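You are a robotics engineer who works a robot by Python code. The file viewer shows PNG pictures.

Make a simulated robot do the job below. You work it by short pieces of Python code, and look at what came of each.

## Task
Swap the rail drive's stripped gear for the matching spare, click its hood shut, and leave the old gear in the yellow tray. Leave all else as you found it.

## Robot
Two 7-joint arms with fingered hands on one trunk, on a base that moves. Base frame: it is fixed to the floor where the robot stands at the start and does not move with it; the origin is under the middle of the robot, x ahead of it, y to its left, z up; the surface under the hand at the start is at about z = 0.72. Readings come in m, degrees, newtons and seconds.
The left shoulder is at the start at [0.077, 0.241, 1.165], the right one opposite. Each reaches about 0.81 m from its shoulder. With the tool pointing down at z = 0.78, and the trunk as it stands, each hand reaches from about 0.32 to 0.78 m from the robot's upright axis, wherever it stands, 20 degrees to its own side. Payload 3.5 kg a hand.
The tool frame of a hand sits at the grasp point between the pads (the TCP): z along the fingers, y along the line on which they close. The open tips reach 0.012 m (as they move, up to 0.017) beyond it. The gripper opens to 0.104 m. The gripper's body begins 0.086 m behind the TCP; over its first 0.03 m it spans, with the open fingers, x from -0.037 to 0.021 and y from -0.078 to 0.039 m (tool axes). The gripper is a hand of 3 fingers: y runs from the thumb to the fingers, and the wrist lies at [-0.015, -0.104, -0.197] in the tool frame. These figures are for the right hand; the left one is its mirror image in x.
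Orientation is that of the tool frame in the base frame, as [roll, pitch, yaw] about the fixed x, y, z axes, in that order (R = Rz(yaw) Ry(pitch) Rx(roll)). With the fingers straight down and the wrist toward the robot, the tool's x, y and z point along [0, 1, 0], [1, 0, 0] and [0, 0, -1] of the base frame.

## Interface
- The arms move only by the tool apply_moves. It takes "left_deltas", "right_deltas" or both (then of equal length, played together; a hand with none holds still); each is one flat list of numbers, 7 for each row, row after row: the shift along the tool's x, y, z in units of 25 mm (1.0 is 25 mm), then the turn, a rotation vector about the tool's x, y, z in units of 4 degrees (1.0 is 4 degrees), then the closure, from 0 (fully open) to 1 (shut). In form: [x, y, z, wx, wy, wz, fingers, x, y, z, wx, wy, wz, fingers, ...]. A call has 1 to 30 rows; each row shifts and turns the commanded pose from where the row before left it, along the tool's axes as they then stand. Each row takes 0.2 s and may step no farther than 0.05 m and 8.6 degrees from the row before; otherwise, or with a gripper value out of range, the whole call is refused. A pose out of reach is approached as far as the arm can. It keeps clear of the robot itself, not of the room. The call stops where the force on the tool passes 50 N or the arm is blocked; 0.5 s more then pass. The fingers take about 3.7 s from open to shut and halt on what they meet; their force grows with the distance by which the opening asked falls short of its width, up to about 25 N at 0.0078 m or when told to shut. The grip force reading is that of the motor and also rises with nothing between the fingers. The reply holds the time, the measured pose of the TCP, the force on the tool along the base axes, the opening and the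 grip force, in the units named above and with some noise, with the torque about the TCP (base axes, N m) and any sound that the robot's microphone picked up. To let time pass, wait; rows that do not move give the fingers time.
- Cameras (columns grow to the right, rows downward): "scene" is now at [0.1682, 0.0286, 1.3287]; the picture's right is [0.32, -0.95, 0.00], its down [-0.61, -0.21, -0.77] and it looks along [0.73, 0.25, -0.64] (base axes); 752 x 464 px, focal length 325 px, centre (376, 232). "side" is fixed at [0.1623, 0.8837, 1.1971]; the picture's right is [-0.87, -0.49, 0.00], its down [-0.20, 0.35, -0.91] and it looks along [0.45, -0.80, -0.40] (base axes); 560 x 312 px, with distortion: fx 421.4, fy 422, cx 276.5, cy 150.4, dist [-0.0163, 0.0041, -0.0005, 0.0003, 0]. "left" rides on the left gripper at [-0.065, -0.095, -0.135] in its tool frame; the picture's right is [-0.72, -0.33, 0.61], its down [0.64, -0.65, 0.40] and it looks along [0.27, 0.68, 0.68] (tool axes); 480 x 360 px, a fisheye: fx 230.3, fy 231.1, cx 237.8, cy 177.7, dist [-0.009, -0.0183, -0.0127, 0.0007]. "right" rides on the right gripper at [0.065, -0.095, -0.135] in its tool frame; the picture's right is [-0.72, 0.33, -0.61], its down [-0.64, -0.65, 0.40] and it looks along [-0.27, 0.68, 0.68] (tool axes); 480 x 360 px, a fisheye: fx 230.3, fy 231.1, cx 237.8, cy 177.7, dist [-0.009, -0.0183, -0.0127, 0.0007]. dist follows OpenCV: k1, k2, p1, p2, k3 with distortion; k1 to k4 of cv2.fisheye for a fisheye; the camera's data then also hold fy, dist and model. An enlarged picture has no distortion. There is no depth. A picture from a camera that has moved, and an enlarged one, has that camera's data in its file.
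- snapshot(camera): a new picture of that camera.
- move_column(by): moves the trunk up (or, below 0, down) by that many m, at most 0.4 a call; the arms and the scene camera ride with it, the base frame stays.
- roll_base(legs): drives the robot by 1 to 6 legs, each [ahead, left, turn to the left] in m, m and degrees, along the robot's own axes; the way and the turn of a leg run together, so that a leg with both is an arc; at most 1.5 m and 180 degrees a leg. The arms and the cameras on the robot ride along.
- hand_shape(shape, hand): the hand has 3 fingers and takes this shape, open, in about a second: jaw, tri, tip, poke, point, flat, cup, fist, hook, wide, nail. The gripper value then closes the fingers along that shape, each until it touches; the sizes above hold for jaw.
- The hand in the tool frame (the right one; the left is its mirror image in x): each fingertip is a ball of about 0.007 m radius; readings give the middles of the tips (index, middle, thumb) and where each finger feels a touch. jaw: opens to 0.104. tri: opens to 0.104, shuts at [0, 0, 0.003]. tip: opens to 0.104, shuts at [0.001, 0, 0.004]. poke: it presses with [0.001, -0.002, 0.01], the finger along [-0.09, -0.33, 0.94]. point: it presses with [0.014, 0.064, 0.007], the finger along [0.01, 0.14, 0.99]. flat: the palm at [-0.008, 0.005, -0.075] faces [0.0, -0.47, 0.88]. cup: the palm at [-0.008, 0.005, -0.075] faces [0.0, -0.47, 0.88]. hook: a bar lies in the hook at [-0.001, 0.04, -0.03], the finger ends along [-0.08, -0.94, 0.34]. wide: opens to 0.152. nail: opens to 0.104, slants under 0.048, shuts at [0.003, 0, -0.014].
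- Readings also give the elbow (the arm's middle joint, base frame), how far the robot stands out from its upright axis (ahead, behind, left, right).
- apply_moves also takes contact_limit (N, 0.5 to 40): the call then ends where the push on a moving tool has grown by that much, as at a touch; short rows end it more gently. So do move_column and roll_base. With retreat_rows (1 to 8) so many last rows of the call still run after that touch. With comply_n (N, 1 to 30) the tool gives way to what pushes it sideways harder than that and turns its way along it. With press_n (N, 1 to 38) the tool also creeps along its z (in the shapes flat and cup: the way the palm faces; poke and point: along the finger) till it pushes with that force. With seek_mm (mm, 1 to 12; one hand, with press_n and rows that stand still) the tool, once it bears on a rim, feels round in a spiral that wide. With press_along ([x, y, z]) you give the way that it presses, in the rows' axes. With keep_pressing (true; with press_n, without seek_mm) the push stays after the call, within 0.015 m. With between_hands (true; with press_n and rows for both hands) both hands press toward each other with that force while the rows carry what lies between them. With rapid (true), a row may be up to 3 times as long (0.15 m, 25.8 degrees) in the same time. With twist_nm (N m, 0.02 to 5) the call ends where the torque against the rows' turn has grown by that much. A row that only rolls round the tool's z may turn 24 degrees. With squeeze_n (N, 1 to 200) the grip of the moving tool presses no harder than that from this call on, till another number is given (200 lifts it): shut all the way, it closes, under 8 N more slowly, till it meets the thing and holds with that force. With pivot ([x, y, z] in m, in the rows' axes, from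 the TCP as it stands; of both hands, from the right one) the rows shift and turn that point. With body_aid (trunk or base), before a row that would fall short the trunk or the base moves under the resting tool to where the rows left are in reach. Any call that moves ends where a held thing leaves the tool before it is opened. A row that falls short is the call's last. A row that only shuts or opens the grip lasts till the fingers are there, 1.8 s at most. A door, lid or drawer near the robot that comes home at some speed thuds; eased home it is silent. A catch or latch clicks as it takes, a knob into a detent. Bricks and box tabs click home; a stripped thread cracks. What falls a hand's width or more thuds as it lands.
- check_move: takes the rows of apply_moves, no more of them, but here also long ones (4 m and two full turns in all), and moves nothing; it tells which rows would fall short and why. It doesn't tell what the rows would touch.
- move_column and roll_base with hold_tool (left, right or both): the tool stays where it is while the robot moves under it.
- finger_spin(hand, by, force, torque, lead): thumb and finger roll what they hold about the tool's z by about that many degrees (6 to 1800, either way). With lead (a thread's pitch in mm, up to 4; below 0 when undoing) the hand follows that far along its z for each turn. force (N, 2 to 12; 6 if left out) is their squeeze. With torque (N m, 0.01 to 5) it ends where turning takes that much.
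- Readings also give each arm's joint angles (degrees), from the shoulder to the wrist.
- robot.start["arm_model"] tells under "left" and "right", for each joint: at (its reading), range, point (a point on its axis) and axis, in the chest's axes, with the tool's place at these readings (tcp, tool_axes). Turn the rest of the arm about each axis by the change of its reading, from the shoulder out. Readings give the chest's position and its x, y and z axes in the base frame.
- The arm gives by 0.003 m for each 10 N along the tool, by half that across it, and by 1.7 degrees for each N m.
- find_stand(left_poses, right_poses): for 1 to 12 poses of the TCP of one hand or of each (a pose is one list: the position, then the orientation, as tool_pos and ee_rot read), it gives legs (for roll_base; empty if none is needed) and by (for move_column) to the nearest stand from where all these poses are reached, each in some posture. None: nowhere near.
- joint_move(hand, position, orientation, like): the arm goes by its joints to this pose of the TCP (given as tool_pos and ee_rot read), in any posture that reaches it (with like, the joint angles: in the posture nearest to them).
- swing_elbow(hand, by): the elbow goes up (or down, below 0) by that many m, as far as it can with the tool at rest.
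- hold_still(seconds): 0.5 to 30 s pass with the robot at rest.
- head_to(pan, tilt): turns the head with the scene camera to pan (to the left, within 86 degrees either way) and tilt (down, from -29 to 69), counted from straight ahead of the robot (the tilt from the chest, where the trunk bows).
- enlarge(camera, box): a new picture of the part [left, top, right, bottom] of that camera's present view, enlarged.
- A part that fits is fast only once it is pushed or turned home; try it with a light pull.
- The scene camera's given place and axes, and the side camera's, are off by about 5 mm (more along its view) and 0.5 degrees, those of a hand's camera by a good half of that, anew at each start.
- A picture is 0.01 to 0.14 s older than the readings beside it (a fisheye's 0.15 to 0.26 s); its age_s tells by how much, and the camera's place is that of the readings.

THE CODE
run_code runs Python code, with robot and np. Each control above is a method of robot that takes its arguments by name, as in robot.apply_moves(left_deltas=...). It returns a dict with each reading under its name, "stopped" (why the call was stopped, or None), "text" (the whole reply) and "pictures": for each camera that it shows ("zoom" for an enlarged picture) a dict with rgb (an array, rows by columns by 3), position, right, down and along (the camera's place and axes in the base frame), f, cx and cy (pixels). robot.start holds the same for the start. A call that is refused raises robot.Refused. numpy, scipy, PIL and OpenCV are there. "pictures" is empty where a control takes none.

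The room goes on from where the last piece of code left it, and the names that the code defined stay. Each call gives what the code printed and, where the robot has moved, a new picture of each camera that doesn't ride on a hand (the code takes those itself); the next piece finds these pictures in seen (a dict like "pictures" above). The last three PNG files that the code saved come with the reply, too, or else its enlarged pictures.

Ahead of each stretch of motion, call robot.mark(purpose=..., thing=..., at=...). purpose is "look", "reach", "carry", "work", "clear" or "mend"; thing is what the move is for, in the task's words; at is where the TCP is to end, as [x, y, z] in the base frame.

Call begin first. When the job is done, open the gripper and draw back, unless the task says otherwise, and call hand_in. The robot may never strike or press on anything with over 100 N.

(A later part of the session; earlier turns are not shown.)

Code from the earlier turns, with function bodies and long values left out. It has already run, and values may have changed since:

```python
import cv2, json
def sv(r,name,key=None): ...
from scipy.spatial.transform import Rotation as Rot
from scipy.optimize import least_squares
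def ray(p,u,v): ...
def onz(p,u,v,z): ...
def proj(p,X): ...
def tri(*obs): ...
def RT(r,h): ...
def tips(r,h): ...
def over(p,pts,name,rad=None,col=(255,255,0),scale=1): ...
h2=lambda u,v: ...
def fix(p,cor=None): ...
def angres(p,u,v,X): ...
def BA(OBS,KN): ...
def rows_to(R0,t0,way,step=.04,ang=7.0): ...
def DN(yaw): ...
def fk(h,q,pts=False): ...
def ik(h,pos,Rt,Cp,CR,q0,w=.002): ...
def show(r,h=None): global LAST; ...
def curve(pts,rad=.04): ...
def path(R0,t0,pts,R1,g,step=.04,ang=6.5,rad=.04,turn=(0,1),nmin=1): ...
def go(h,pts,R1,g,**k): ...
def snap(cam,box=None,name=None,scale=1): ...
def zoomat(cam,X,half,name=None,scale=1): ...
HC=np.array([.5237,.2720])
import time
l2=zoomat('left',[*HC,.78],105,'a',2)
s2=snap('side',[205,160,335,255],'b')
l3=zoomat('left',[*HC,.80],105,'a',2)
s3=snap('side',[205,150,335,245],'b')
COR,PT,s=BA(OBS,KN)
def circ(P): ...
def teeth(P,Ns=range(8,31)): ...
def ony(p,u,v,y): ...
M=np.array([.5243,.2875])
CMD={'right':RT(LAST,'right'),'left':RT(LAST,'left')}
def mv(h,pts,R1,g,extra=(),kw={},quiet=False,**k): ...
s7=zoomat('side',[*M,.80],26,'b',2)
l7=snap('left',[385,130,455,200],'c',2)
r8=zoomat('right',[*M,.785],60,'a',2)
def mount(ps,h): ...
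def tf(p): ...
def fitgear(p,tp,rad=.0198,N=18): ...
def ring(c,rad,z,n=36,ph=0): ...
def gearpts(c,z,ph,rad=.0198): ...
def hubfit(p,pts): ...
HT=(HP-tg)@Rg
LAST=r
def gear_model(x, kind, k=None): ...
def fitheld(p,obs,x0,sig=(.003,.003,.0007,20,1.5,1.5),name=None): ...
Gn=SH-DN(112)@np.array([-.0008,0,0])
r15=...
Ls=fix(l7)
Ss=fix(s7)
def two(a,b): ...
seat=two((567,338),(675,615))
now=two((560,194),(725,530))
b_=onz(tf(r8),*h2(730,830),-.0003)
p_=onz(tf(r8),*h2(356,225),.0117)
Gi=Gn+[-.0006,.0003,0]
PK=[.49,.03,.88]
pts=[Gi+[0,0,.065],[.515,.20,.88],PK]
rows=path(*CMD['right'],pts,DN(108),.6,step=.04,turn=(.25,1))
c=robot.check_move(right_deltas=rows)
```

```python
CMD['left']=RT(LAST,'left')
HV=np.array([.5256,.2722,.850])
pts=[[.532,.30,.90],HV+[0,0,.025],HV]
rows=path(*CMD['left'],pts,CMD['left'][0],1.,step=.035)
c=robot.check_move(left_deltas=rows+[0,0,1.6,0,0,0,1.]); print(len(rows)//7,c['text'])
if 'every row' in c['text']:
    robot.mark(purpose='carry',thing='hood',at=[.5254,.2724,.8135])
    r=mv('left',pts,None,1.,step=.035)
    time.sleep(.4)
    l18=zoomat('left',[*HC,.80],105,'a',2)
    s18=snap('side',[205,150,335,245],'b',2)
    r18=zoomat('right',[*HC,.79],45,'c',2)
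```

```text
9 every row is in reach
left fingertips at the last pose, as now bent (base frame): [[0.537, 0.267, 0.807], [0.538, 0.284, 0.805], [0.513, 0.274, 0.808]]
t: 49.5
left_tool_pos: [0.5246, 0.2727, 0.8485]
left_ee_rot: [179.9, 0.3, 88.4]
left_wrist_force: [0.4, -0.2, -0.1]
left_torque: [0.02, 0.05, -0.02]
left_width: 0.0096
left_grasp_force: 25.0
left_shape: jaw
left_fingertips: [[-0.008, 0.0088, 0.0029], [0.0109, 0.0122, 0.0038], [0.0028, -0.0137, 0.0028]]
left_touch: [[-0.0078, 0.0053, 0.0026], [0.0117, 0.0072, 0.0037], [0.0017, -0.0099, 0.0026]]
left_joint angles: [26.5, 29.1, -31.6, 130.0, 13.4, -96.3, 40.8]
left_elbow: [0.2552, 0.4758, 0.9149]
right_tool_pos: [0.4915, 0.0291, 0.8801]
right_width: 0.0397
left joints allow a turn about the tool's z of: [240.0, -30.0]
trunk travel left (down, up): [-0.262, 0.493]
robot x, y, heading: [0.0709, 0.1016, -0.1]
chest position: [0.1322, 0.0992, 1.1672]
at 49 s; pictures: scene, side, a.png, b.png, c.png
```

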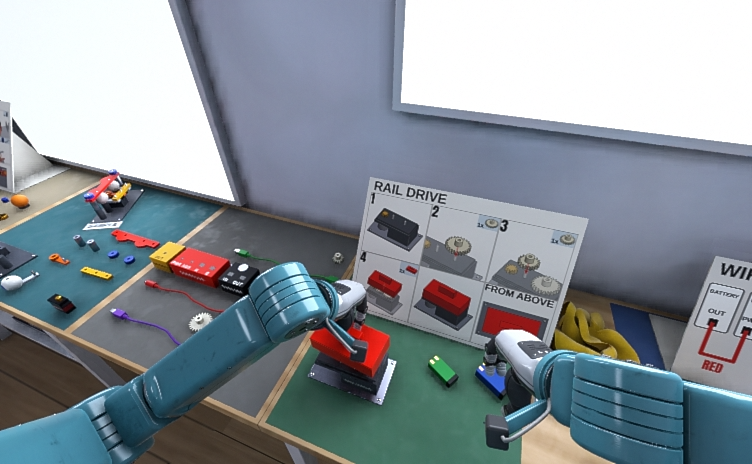

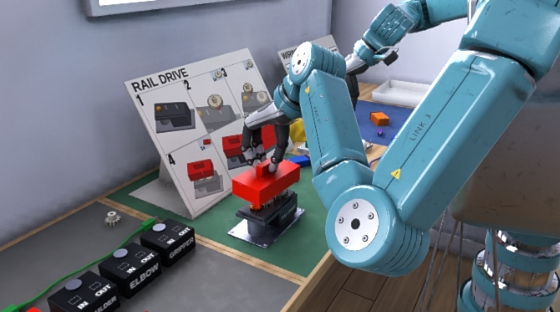

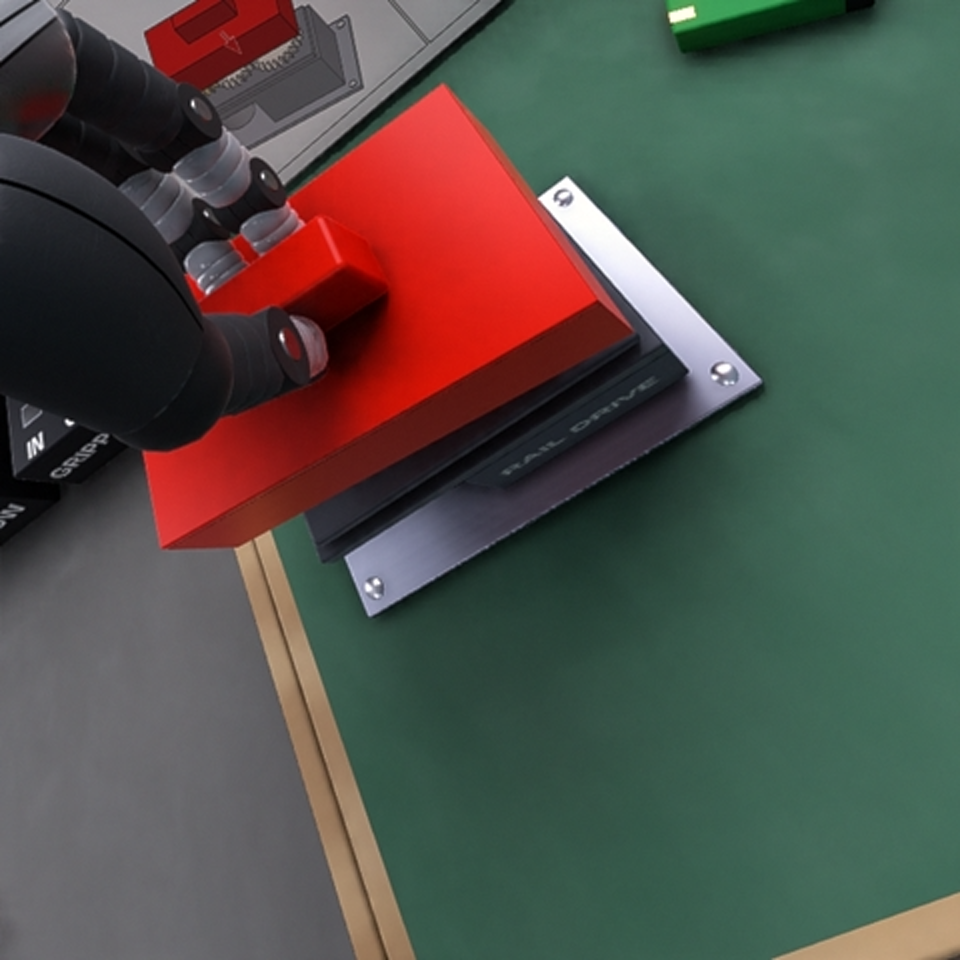

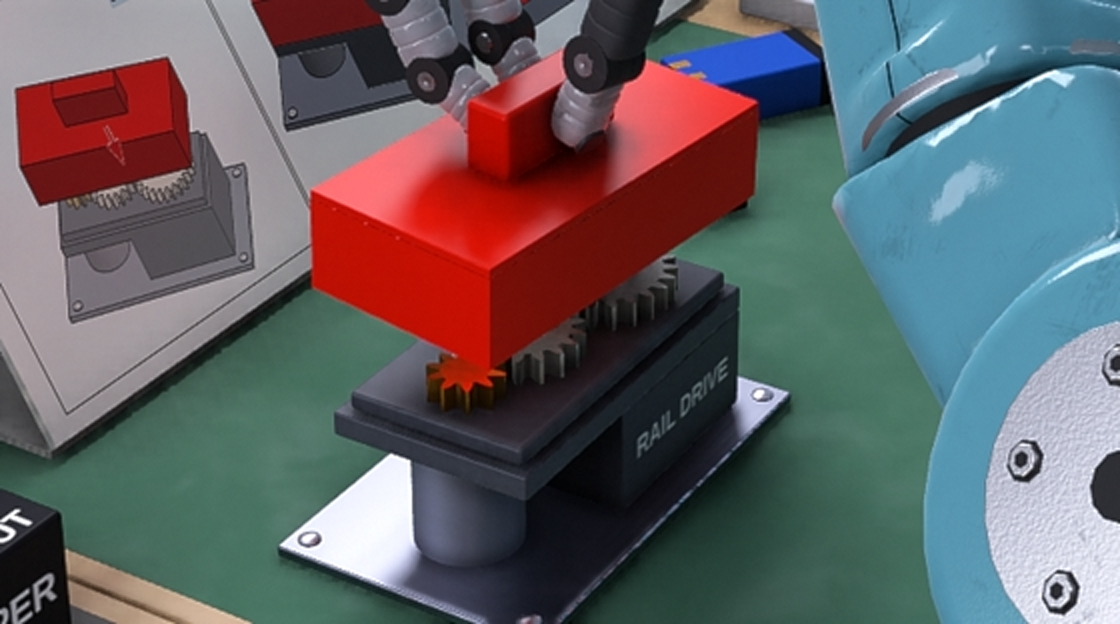

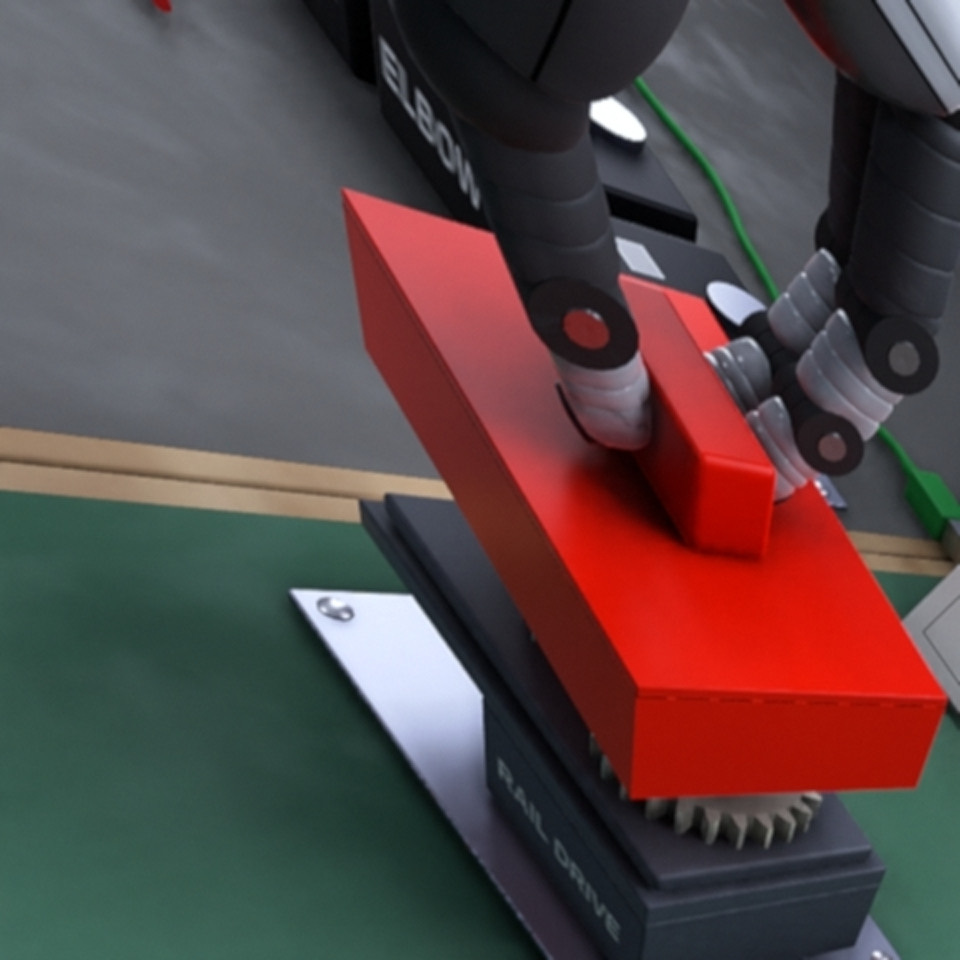

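```python
HCEN=np.mean([PT[n] for n in ['NL','FL','FR','NR']],0)
ey=(PT['NL']+PT['FL']-PT['NR']-PT['FR'])/2; HL=np.linalg.norm(ey); YAW0=np.degrees(np.arctan2(-ey[0],ey[1]))
HW=np.linalg.norm((PT['FL']+PT['FR']-PT['NL']-PT['NR'])/2); print(HCEN,HL,HW,YAW0)
HM={n:PT[n]-HCEN for n in ['NL','FL','FR','NR','bNL','bNR']}
HM['bFL']=HM['FL']+[0,0,-.032]; HM['bFR']=HM['FR']+[0,0,-.032]
def redmask(p):
    im=cv2.resize(p['rgb'],None,fx=2,fy=2,interpolation=cv2.INTER_CUBIC).astype(float)
    m=((im[...,0]>1.7*im[...,1]+12)&(im[...,0]>1.7*im[...,2]+12)).astype(np.uint8)
    n,lab,st,_=cv2.connectedComponentsWithStats(m); k=1+np.argmax(st[1:,4]); return lab==k
def sidefeat(p):
    m=redmask(p); v,u=np.nonzero(m); i=v>=v.max()-1
    return u.min(),round(u[i].mean(),1),v.max(),u.max()
print('ref',sidefeat(s3),'now',sidefeat(s18))
for i in range(5):
    r=robot.hold_still(seconds=.5); LAST=r
    print(r['t'],sidefeat(snap('side',[205,150,335,245])),r['left_fingertips'],r['left_grasp_force'])
```

```text
[0.5234 0.2718 0.7997] 0.1232882205549736 0.06541020369555414 -1.6186468530624085
ref (np.int64(319), np.float64(519.0), np.int64(354), np.int64(740)) now (np.int64(309), np.float64(471.0), np.int64(399), np.int64(758))
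50.0 (np.int64(309), np.float64(470.7), np.int64(397), np.int64(754)) [[-0.007, 0.0103, 0.0033], [0.0109, 0.0122, 0.0038], [0.0028, -0.0137, 0.0028]] 24.9
50.5 (np.int64(309), np.float64(470.7), np.int64(397), np.int64(752)) [[-0.007, 0.0103, 0.0033], [0.0109, 0.0122, 0.0038], [0.0025, -0.0136, 0.0024]] 24.7
51.0 (np.int64(312), np.float64(470.7), np.int64(396), np.int64(748)) [[-0.007, 0.0103, 0.0033], [0.0109, 0.0122, 0.0038], [0.0006, -0.0145, 0.0035]] 24.8
51.5 (np.int64(312), np.float64(470.7), np.int64(397), np.int64(748)) [[-0.007, 0.0103, 0.0033], [0.0109, 0.0122, 0.0038], [0.0006, -0.0145, 0.0035]] 24.9
52.0 (np.int64(315), np.float64(471.0), np.int64(399), np.int64(745)) [[-0.0071, 0.011, 0.0029], [0.0109, 0.0122, 0.0038], [0.0006, -0.0145, 0.0035]] 25.6
at 52 s; pictures: scene, side, 201_zoom.png, 203_zoom.png, 205_zoom.png
```

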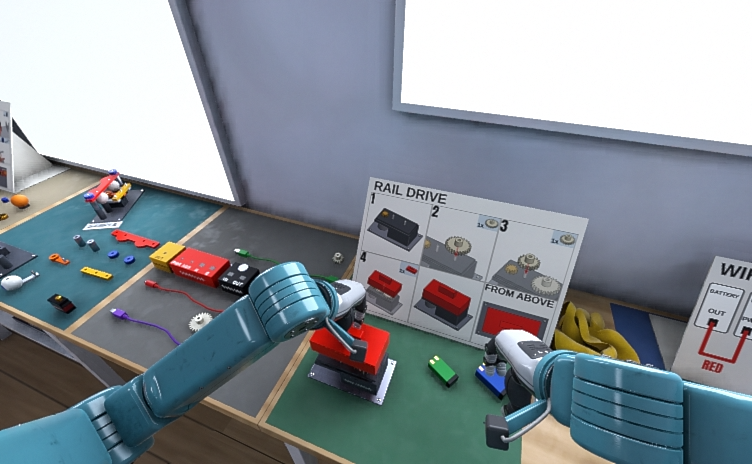

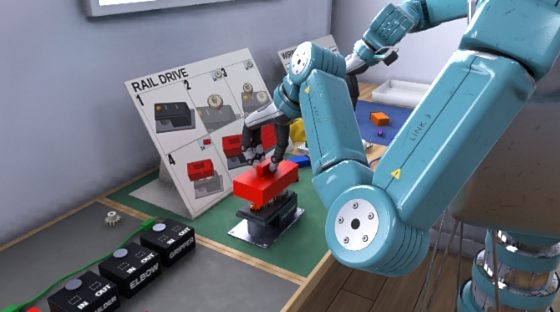

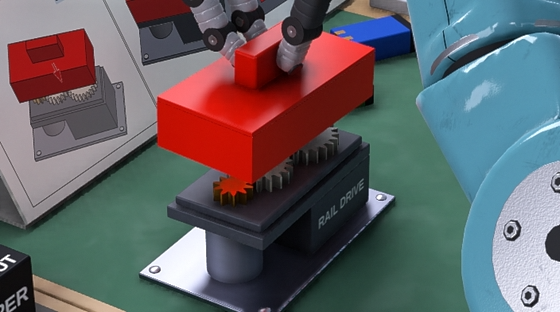

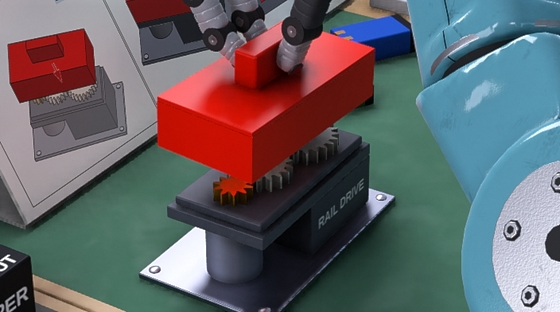

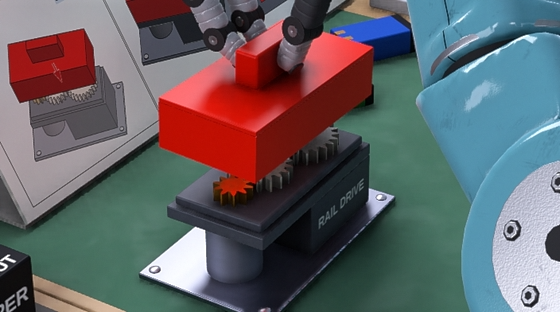

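```python
r=robot.hold_still(seconds=.5); LAST=r
l19=zoomat('left',[*HC,.80],105,'a',2)
s19=snap('side',[205,150,335,245],'b',2)
r19=zoomat('right',[*HC,.78],52,'c',2)
print(sidefeat(s19),r['left_tool_pos'],r['left_ee_rot'])
```

```text
(np.int64(317), np.float64(470.7), np.int64(398), np.int64(744)) [0.5247, 0.2729, 0.8489] [179.9, 0.3, 88.4]
at 53 s; pictures: scene, side, a.png, b.png, c.png
```

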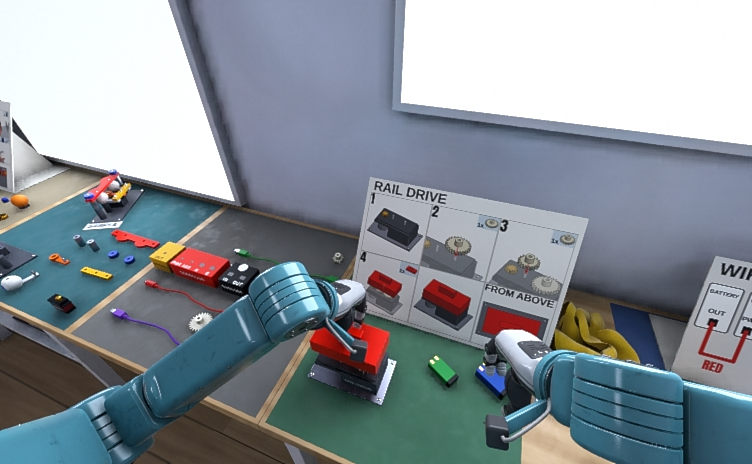

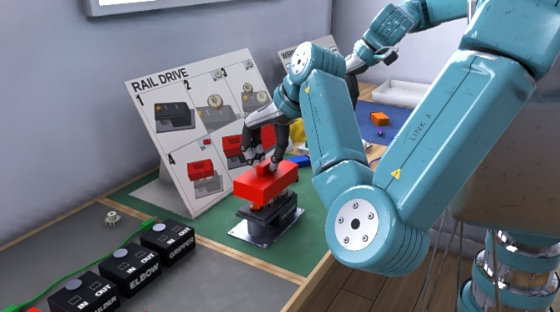

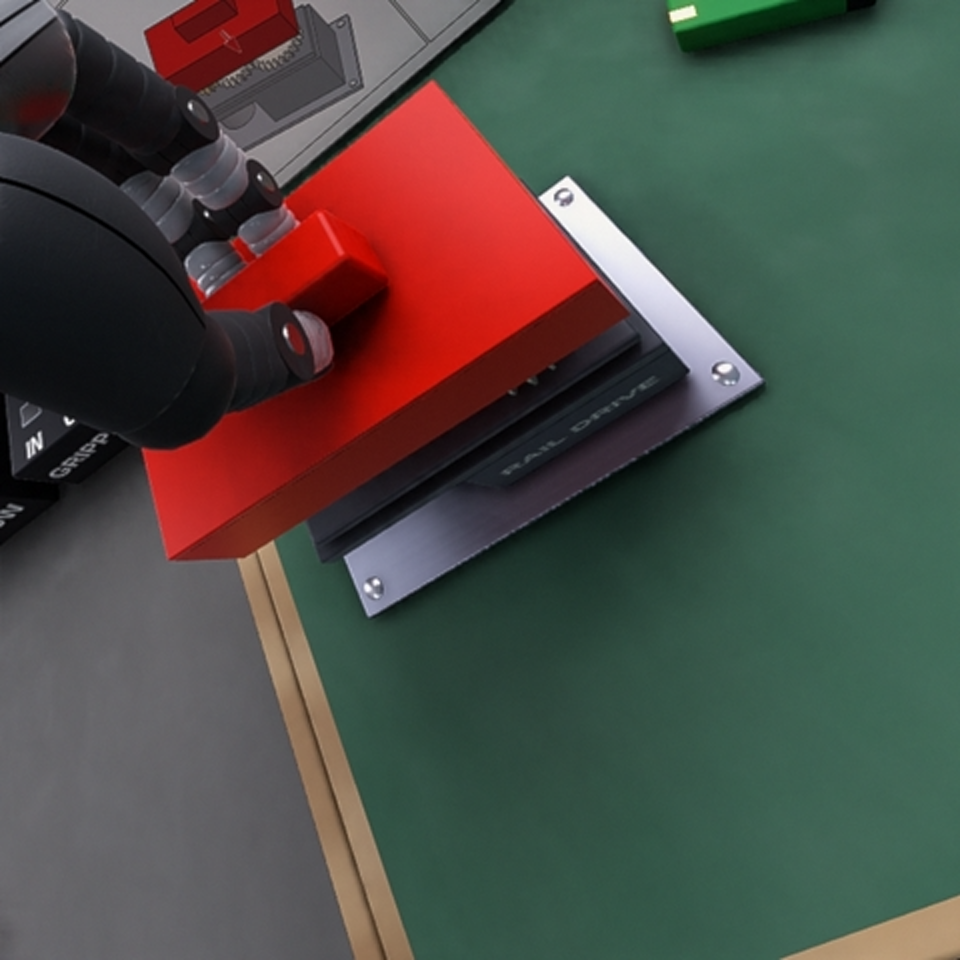

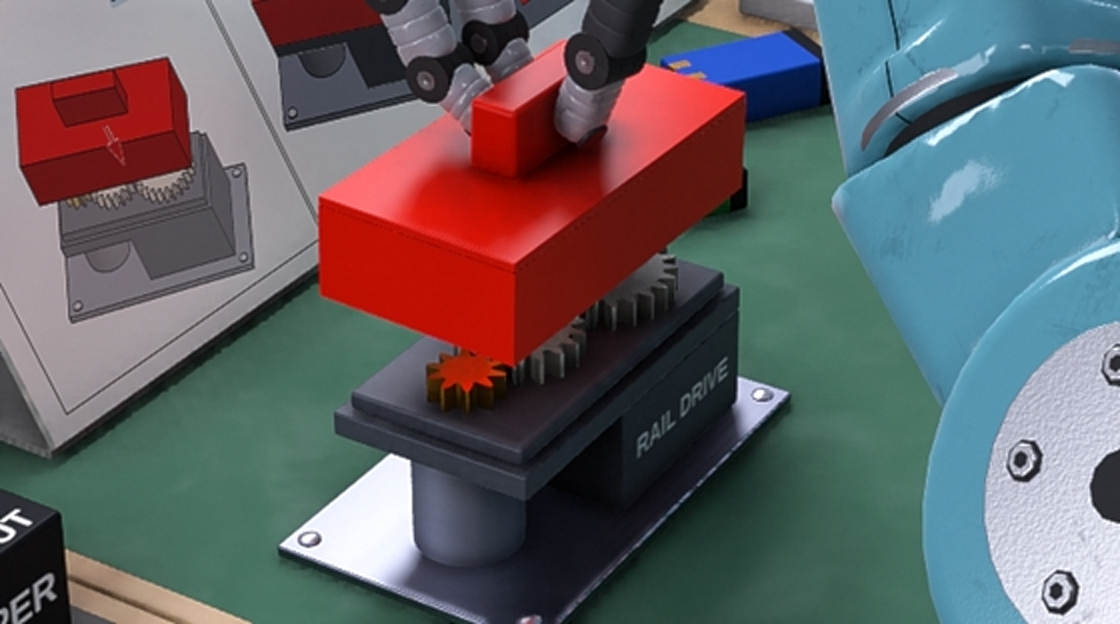

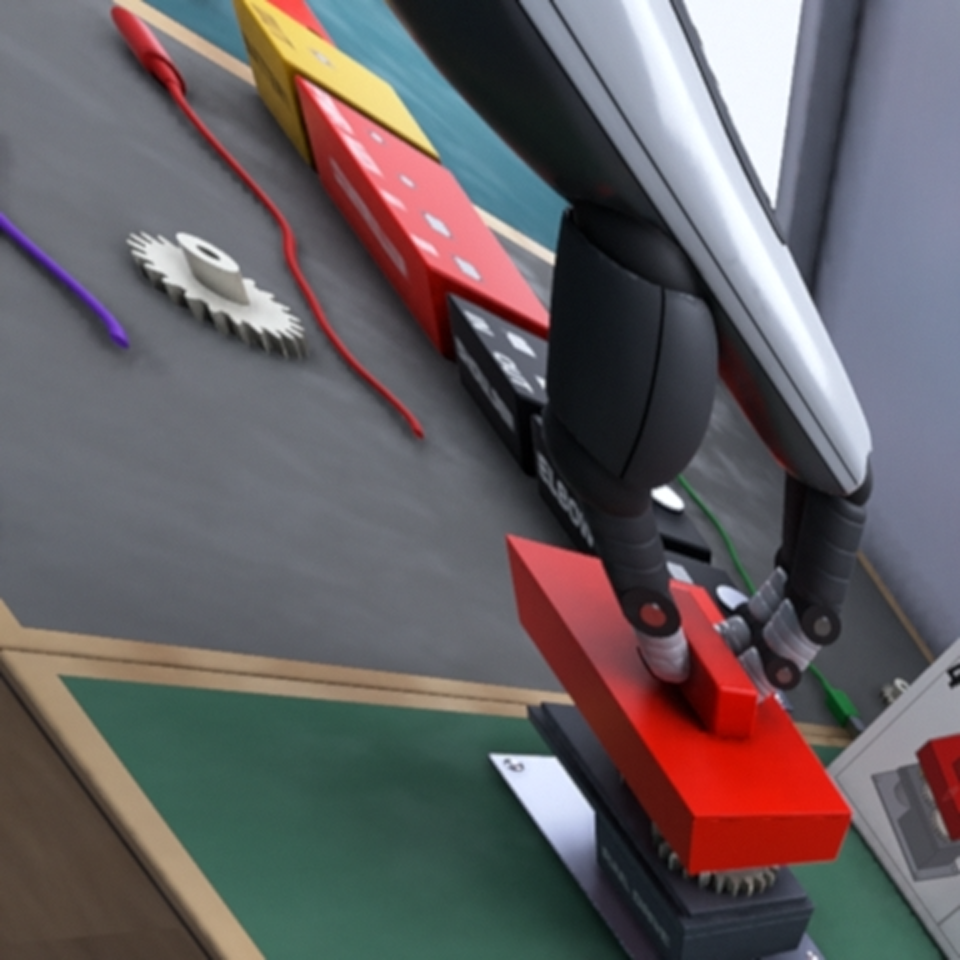

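```python
def refine(p,st):
    q0=fix(p)
    def mk(x):
        R=np.stack([q0['right'],q0['down'],q0['along']],1)@Rot.from_rotvec(x[3:]).as_matrix()
        q=dict(q0); q['position']=q0['position']+x[:3]; q['right'],q['down'],q['along']=R.T; return q
    def f(x):
        q=mk(x); r=list(x/np.array([.001]*3+[.004]*3))
        for n,u in st.items(): r+=list(angres(q,*h2(*u),PT[n])/.0003)
        return r
    return mk(least_squares(f,np.zeros(6),x_scale=.001).x) if st else q0
def hoodfit(views):
    V=[(refine(p,st),o) for p,st,o in views]
    def f(x):
        R=Rot.from_rotvec(np.radians(x[3:])).as_matrix(); r=[]
        for q,o in V:
            for n,u in o.items(): r+=list(angres(q,*h2(*u),HCEN+[0,0,-.032]+x[:3]/1000+R@(HM[n]+[0,0,.032]))*1000)
        return r
    s=least_squares(f,np.zeros(6)); return s.x.round(2),round(np.sqrt(2*s.cost/len(s.fun)*3),2)
print('seated',hoodfit([(l2,dict(sNL=(369,637),sNR=(778,379),pNL=(364,671),pNR=(825,386),pFR=(600,155)),dict(NL=(215,607),NR=(662,296),FR=(488,95),bNL=(299,607),bNR=(702,339))),
 (s2,{},dict(NL=(524.5,310.5),FL=(328.5,248.5),NR=(741,130),bNL=(526.5,412.5),bFL=(334,348)))]))
print('lifted',hoodfit([(l3,dict(sNL=(362,584),sNR=(709,372),pNL=(358,613),pNR=(748,380),pFR=(554,177)),dict(NL=(162,558),NR=(580,264),FR=(417,79),bNL=(236,558),bNR=(615,304))),
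 (s3,{},dict(NL=(519,250),FL=(320,190),NR=(741,78),bNL=(521,355),bFL=(323,292)))]))
X19=hoodfit([(l19,dict(sNL=(373,587),sNR=(725,373),pNL=(370,616),pNR=(765,381),pFR=(568,176)),dict(NL=(169,559),NR=(595,277),FR=(432,80),bNL=(243,557),bNR=(630,315))),
 (s19,{},dict(NL=(514,263),FL=(318,197),NR=(745,92),bNL=(515,366),bFL=(321,296))),
 (r19,dict(pNL=(489,754),sNL=(514,766),bNL=(528,707)),dict(NL=(506,534),NR=(693,816),FR=(851,814),bNR=(690,871),bFR=(835,860)))])
print('now',X19)
```

```text
seated (array([-0.29,  0.36,  0.01,  0.05,  0.43, -0.06]), np.float64(0.37))
lifted (array([ 0.85,  0.35, 38.85,  0.08,  0.03, -0.05]), np.float64(0.53))
now (array([ 0.9 ,  1.35, 36.59,  0.09, -1.19, -1.26]), np.float64(0.59))
at 53 s; pictures: none, as the robot has not moved
```

```python
R,t=CMD['left']
R1=Rot.from_rotvec(np.radians([0,1.2,1.0])).as_matrix()@R
P1=t+[0,-.001,-.027]
robot.mark(purpose='carry',thing='hood',at=(t+[0,-.001,-.0366]).tolist())
r=mv('left',[P1],R1,1.,step=.005,turn=(0,.4),kw=dict(contact_limit=4))
time.sleep(.3)
l20=zoomat('left',[*HC,.78],105,'a',2)
s20=snap('side',[205,160,335,255],'b',2)
r20=zoomat('right',[.523,.265,.775],36,'c',2)
```

```text
t: 54.4
left_tool_pos: [0.5262, 0.2727, 0.8226]
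left_ee_rot: [-178.9, 0.3, 89.6]
left_wrist_force: [0.1, -0.1, -0.3]
left_torque: [0.0, 0.0, -0.02]
left_width: 0.009
left_grasp_force: 25.4
left_shape: jaw
left_fingertips: [[-0.0071, 0.011, 0.0029], [0.011, 0.011, 0.0036], [-0.0005, -0.0144, 0.0031]]
left_touch: [[-0.0069, 0.0067, 0.0031], [0.0105, 0.0071, 0.0027], [0.0001, -0.0092, 0.0029]]
left_joint angles: [24.3, 28.7, -32.5, 126.7, 11.4, -92.8, 41.5]
left_elbow: [0.2453, 0.4726, 0.9045]
right_tool_pos: [0.4915, 0.0291, 0.88]
right_width: 0.0397
left joints allow a turn about the tool's z of: [230.0, -60.0]
trunk travel left (down, up): [-0.262, 0.493]
robot x, y, heading: [0.0708, 0.1016, -0.1]
chest position: [0.1322, 0.0992, 1.1672]
at 54 s; pictures: scene, side, a.png, b.png, c.png
```

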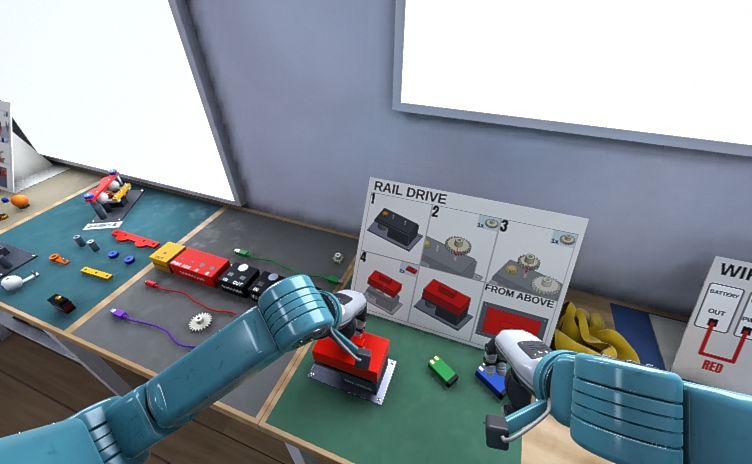

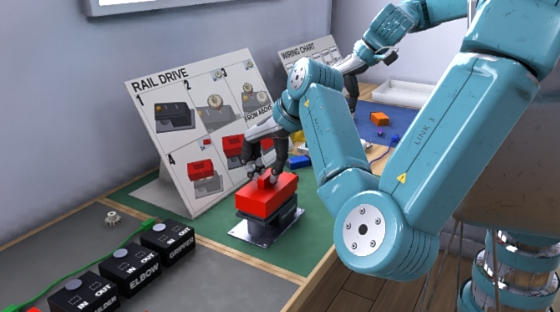

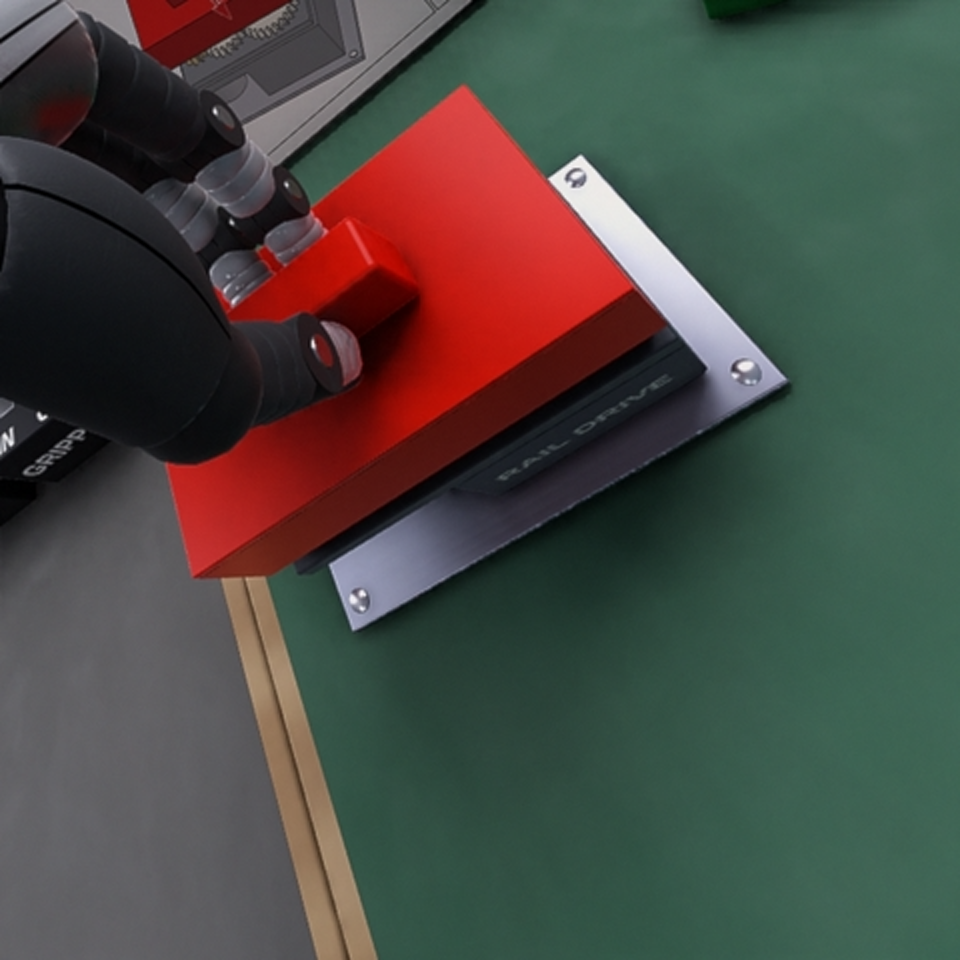

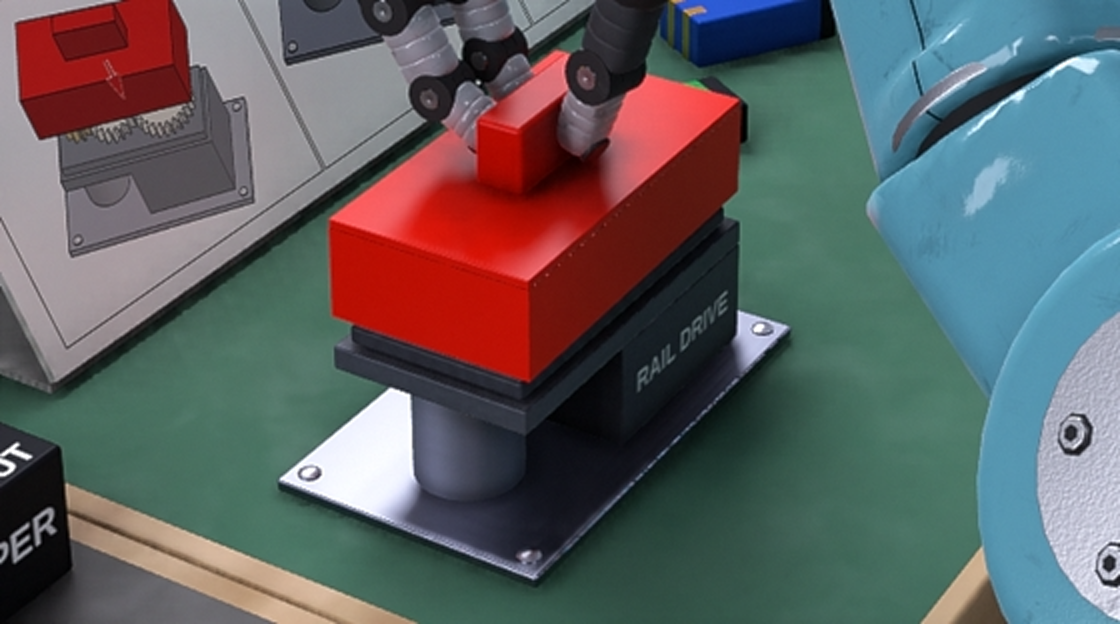

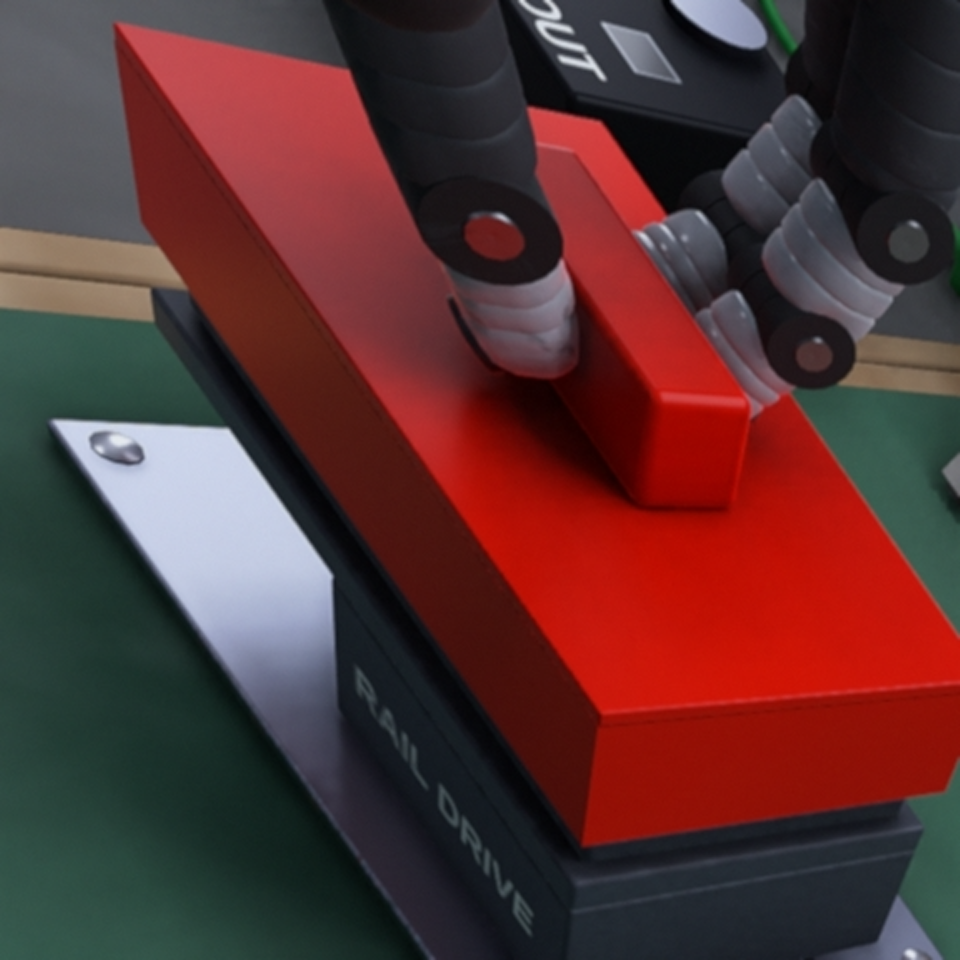

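```python
X20=hoodfit([(l20,dict(sNL=(359,599),sNR=(746,372),pNL=(355,630),pNR=(791,383),pFR=(582,154)),dict(NL=(193,577),NR=(634,286),FR=(464,84),bNL=(272,577),bNR=(669,325))),
 (s20,{},dict(NL=(528,280),FL=(329,220),NR=(740,98),bNL=(529,382),bFL=(333,318))),
 (r20,dict(pNL=(49,420),sNL=(117,448),bNL=(151,289),bNR=(573,879)),dict(NL=(114,22),NR=(602,715),FL=(601,120),bNR=(583,848),bFR=(946,791),bNL=(141,219)))])
print(X20)
```

```text
(array([ 0.24,  0.52, 10.54,  0.36,  0.32,  0.53]), np.float64(0.99))
at 54 s; pictures: none, as the robot has not moved
```

```python
R,t=CMD['left']
R2=Rot.from_rotvec(np.radians([-.2,0,-.5])).as_matrix()@R
SEAT=t+[-.0003,-.0001,-.0105]
robot.mark(purpose='carry',thing='hood',at=SEAT.tolist())
r=mv('left',[SEAT+[0,0,.008],SEAT+[0,0,-.001]],R2,1.,step=.0016,rad=.001,turn=(0,.25),kw=dict(contact_limit=6))
time.sleep(.3)
s21=snap('side',[205,160,335,255],'b',2)
r21=zoomat('right',[.523,.265,.775],36,'c',2)
```

```text
t: 56.9
left_tool_pos: [0.5256, 0.2731, 0.8129]
left_ee_rot: [-178.9, 0.4, 88.9]
left_wrist_force: [0.6, 1.1, 2.2]
left_torque: [0.0, 0.02, -0.03]
left_width: 0.009
left_grasp_force: 24.7
left_shape: jaw
left_fingertips: [[-0.0071, 0.011, 0.0029], [0.011, 0.011, 0.0036], [-0.0005, -0.0144, 0.0031]]
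left_touch: [[-0.0069, 0.0067, 0.0031], [0.0104, 0.0065, 0.0038], [0.0, -0.0093, 0.0025]]
left_joint angles: [23.4, 29.0, -32.7, 125.7, 11.1, -90.7, 41.1]
left_elbow: [0.2401, 0.47, 0.9077]
right_tool_pos: [0.4914, 0.0291, 0.88]
right_width: 0.0397
left joints allow a turn about the tool's z of: [230.0, -60.0]
trunk travel left (down, up): [-0.261, 0.493]
robot x, y, heading: [0.0709, 0.1016, -0.1]
chest position: [0.1321, 0.0992, 1.1672]
stopped in row 9 (left hand): the force on the tool changed by as much as was asked; the commanded pose now lies on the row's line, as far along as the tool got
at 57 s; pictures: scene, side, b.png, c.png
```

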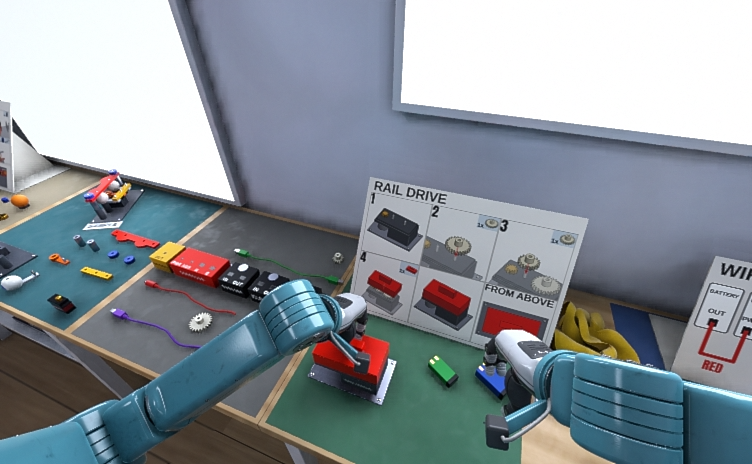

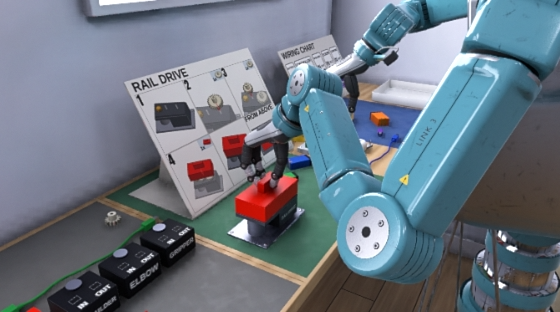

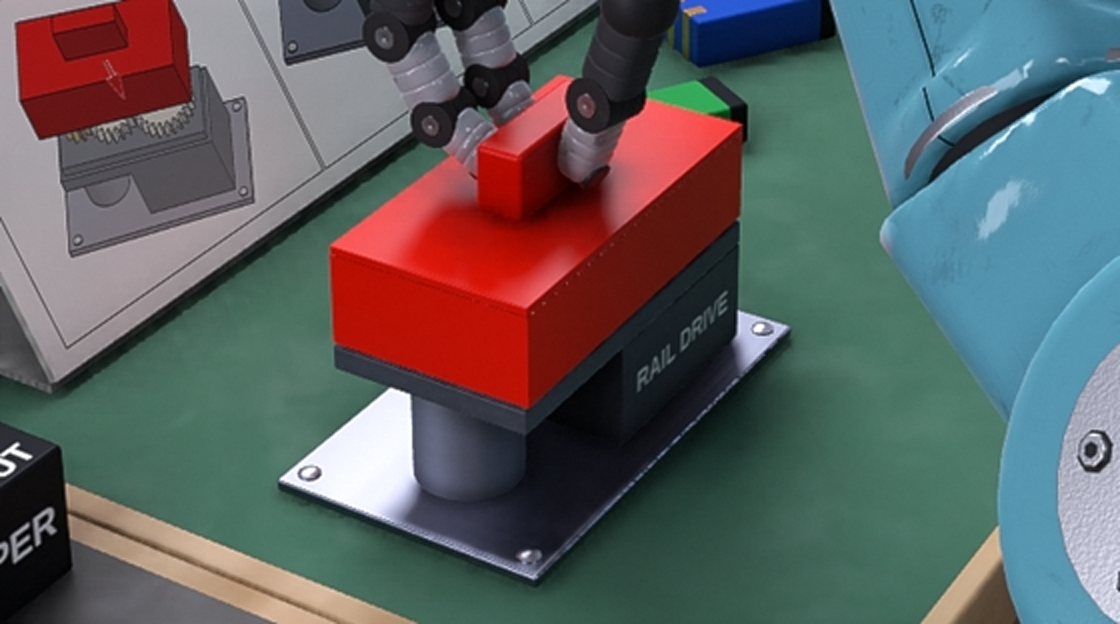

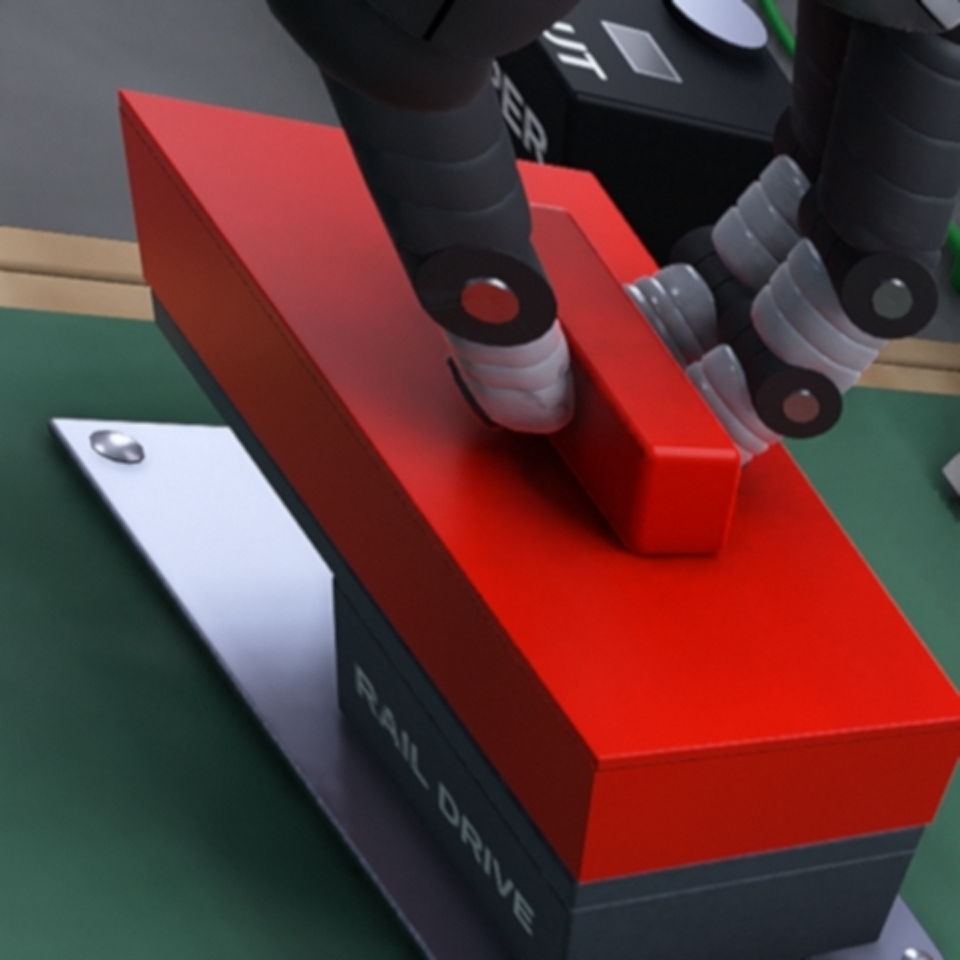

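```python
robot.mark(purpose='work',thing='hood',at=(SEAT+[0,0,-.001]).tolist())
R,_=RT(LAST,'left'); dn=(R.T@[0,0,-1.]).tolist()
r=show(robot.apply_moves(left_deltas=[0,0,0,0,0,0,1.]*4,press_n=18,press_along=dn),'left')
time.sleep(.3)
s22=snap('side',[205,160,335,255],'b',2)
r22=zoomat('right',[.523,.265,.775],36,'c',2)
```

```text
t: 57.8
left_tool_pos: [0.526, 0.2718, 0.8119]
left_ee_rot: [-179.4, 0.5, 88.8]
left_wrist_force: [-1.6, 2.3, 16.4]
left_mean force: [-1.79, 1.16, 11.69]
left_torque: [-0.02, 0.03, -0.01]
left_width: 0.0093
left_grasp_force: 25.0
left_shape: jaw
left_fingertips: [[-0.0071, 0.011, 0.0029], [0.0113, 0.0113, 0.0027], [-0.0005, -0.0144, 0.0031]]
left_touch: [[-0.0069, 0.0066, 0.0025], [0.0113, 0.0065, 0.0044], [-0.0002, -0.009, 0.0029]]
left_joint angles: [23.0, 29.0, -32.8, 125.4, 10.6, -89.8, 41.2]
left_elbow: [0.2405, 0.475, 0.9069]
right_tool_pos: [0.4907, 0.0291, 0.8802]
right_width: 0.0397
left joints allow a turn about the tool's z of: [230.0, -60.0]
trunk travel left (down, up): [-0.261, 0.493]
robot x, y, heading: [0.0708, 0.1016, -0.1]
chest position: [0.1313, 0.0996, 1.1684]
heard: snap
at 58 s; pictures: scene, side, b.png, c.png
```

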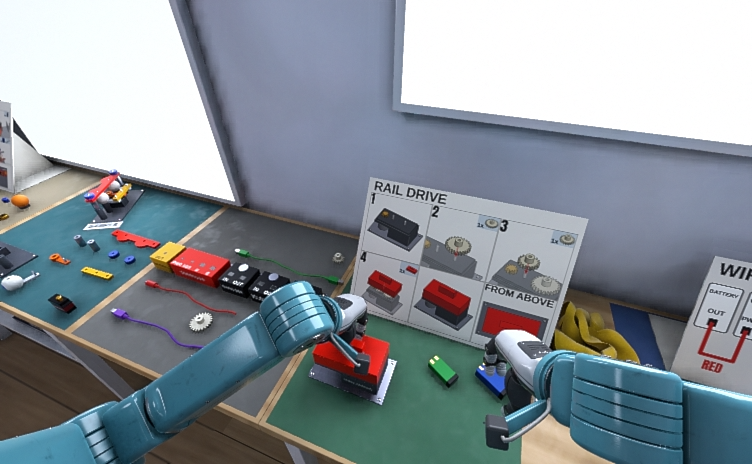

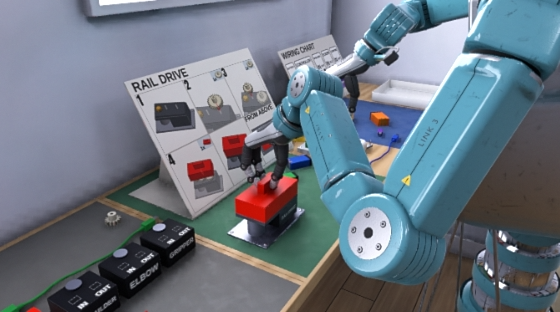

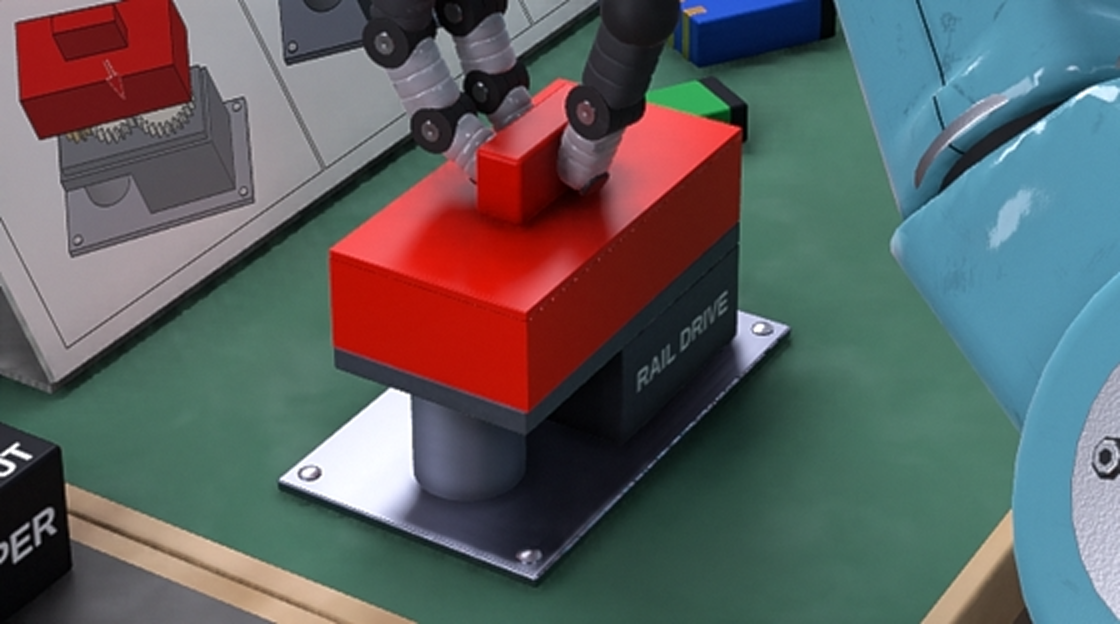

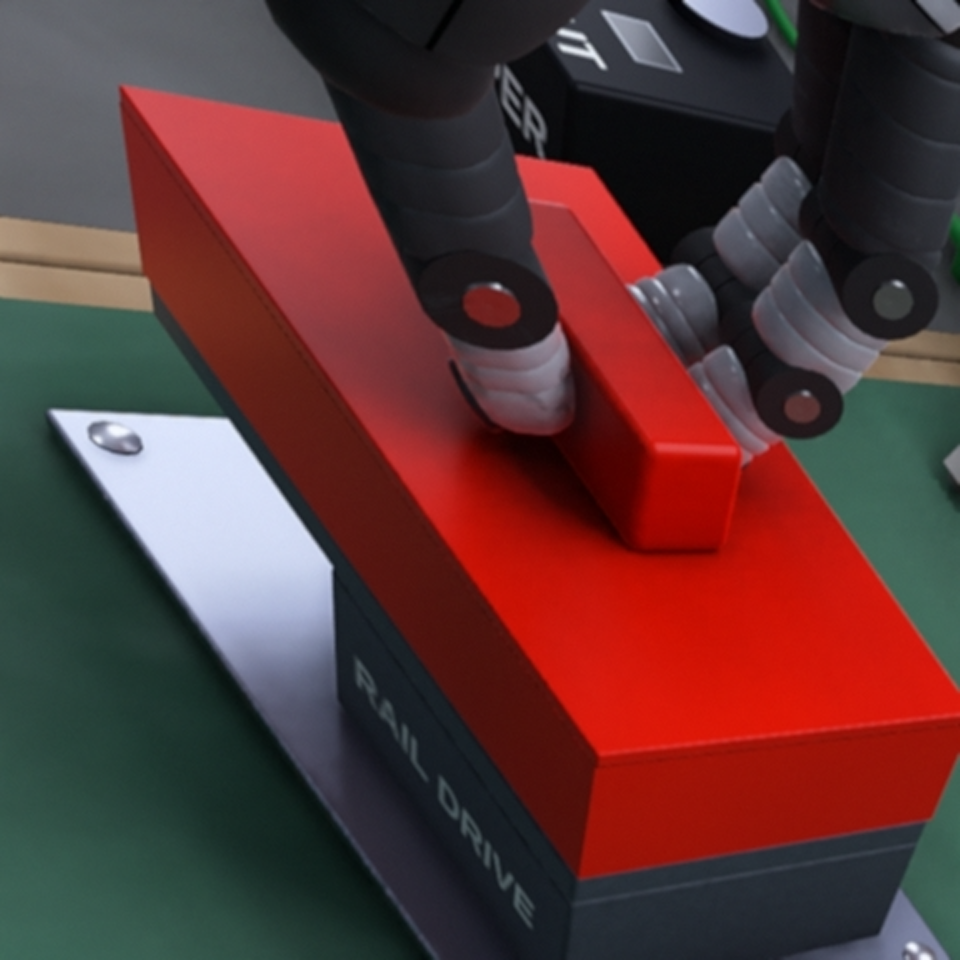

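```python
r=robot.hold_still(seconds=.5); LAST=r; print(r['left_tool_pos'],r['left_mean force'])
fz=r['left_mean force'][2]
R,t=RT(LAST,'left'); up=R.T@np.array([0,0,1.])
if fz<6:
    robot.mark(purpose='work',thing='hood',at=(t+[0,0,.001]).tolist())
    d=(max(fz,0)+3)*.0003
    rows=(list(up*d/3/.025)+[0,0,0,1.])*3+[0,0,0,0,0,0,1.]*3
    r=show(robot.apply_moves(left_deltas=[float(x) for x in rows],contact_limit=float(max(fz,0)+4)),'left')
    s23=snap('side',[205,160,335,255],'b',2)
```

```text
[0.526, 0.2718, 0.8119] [-1.87, 2.76, 15.68]
at 58 s; pictures: scene, side
```

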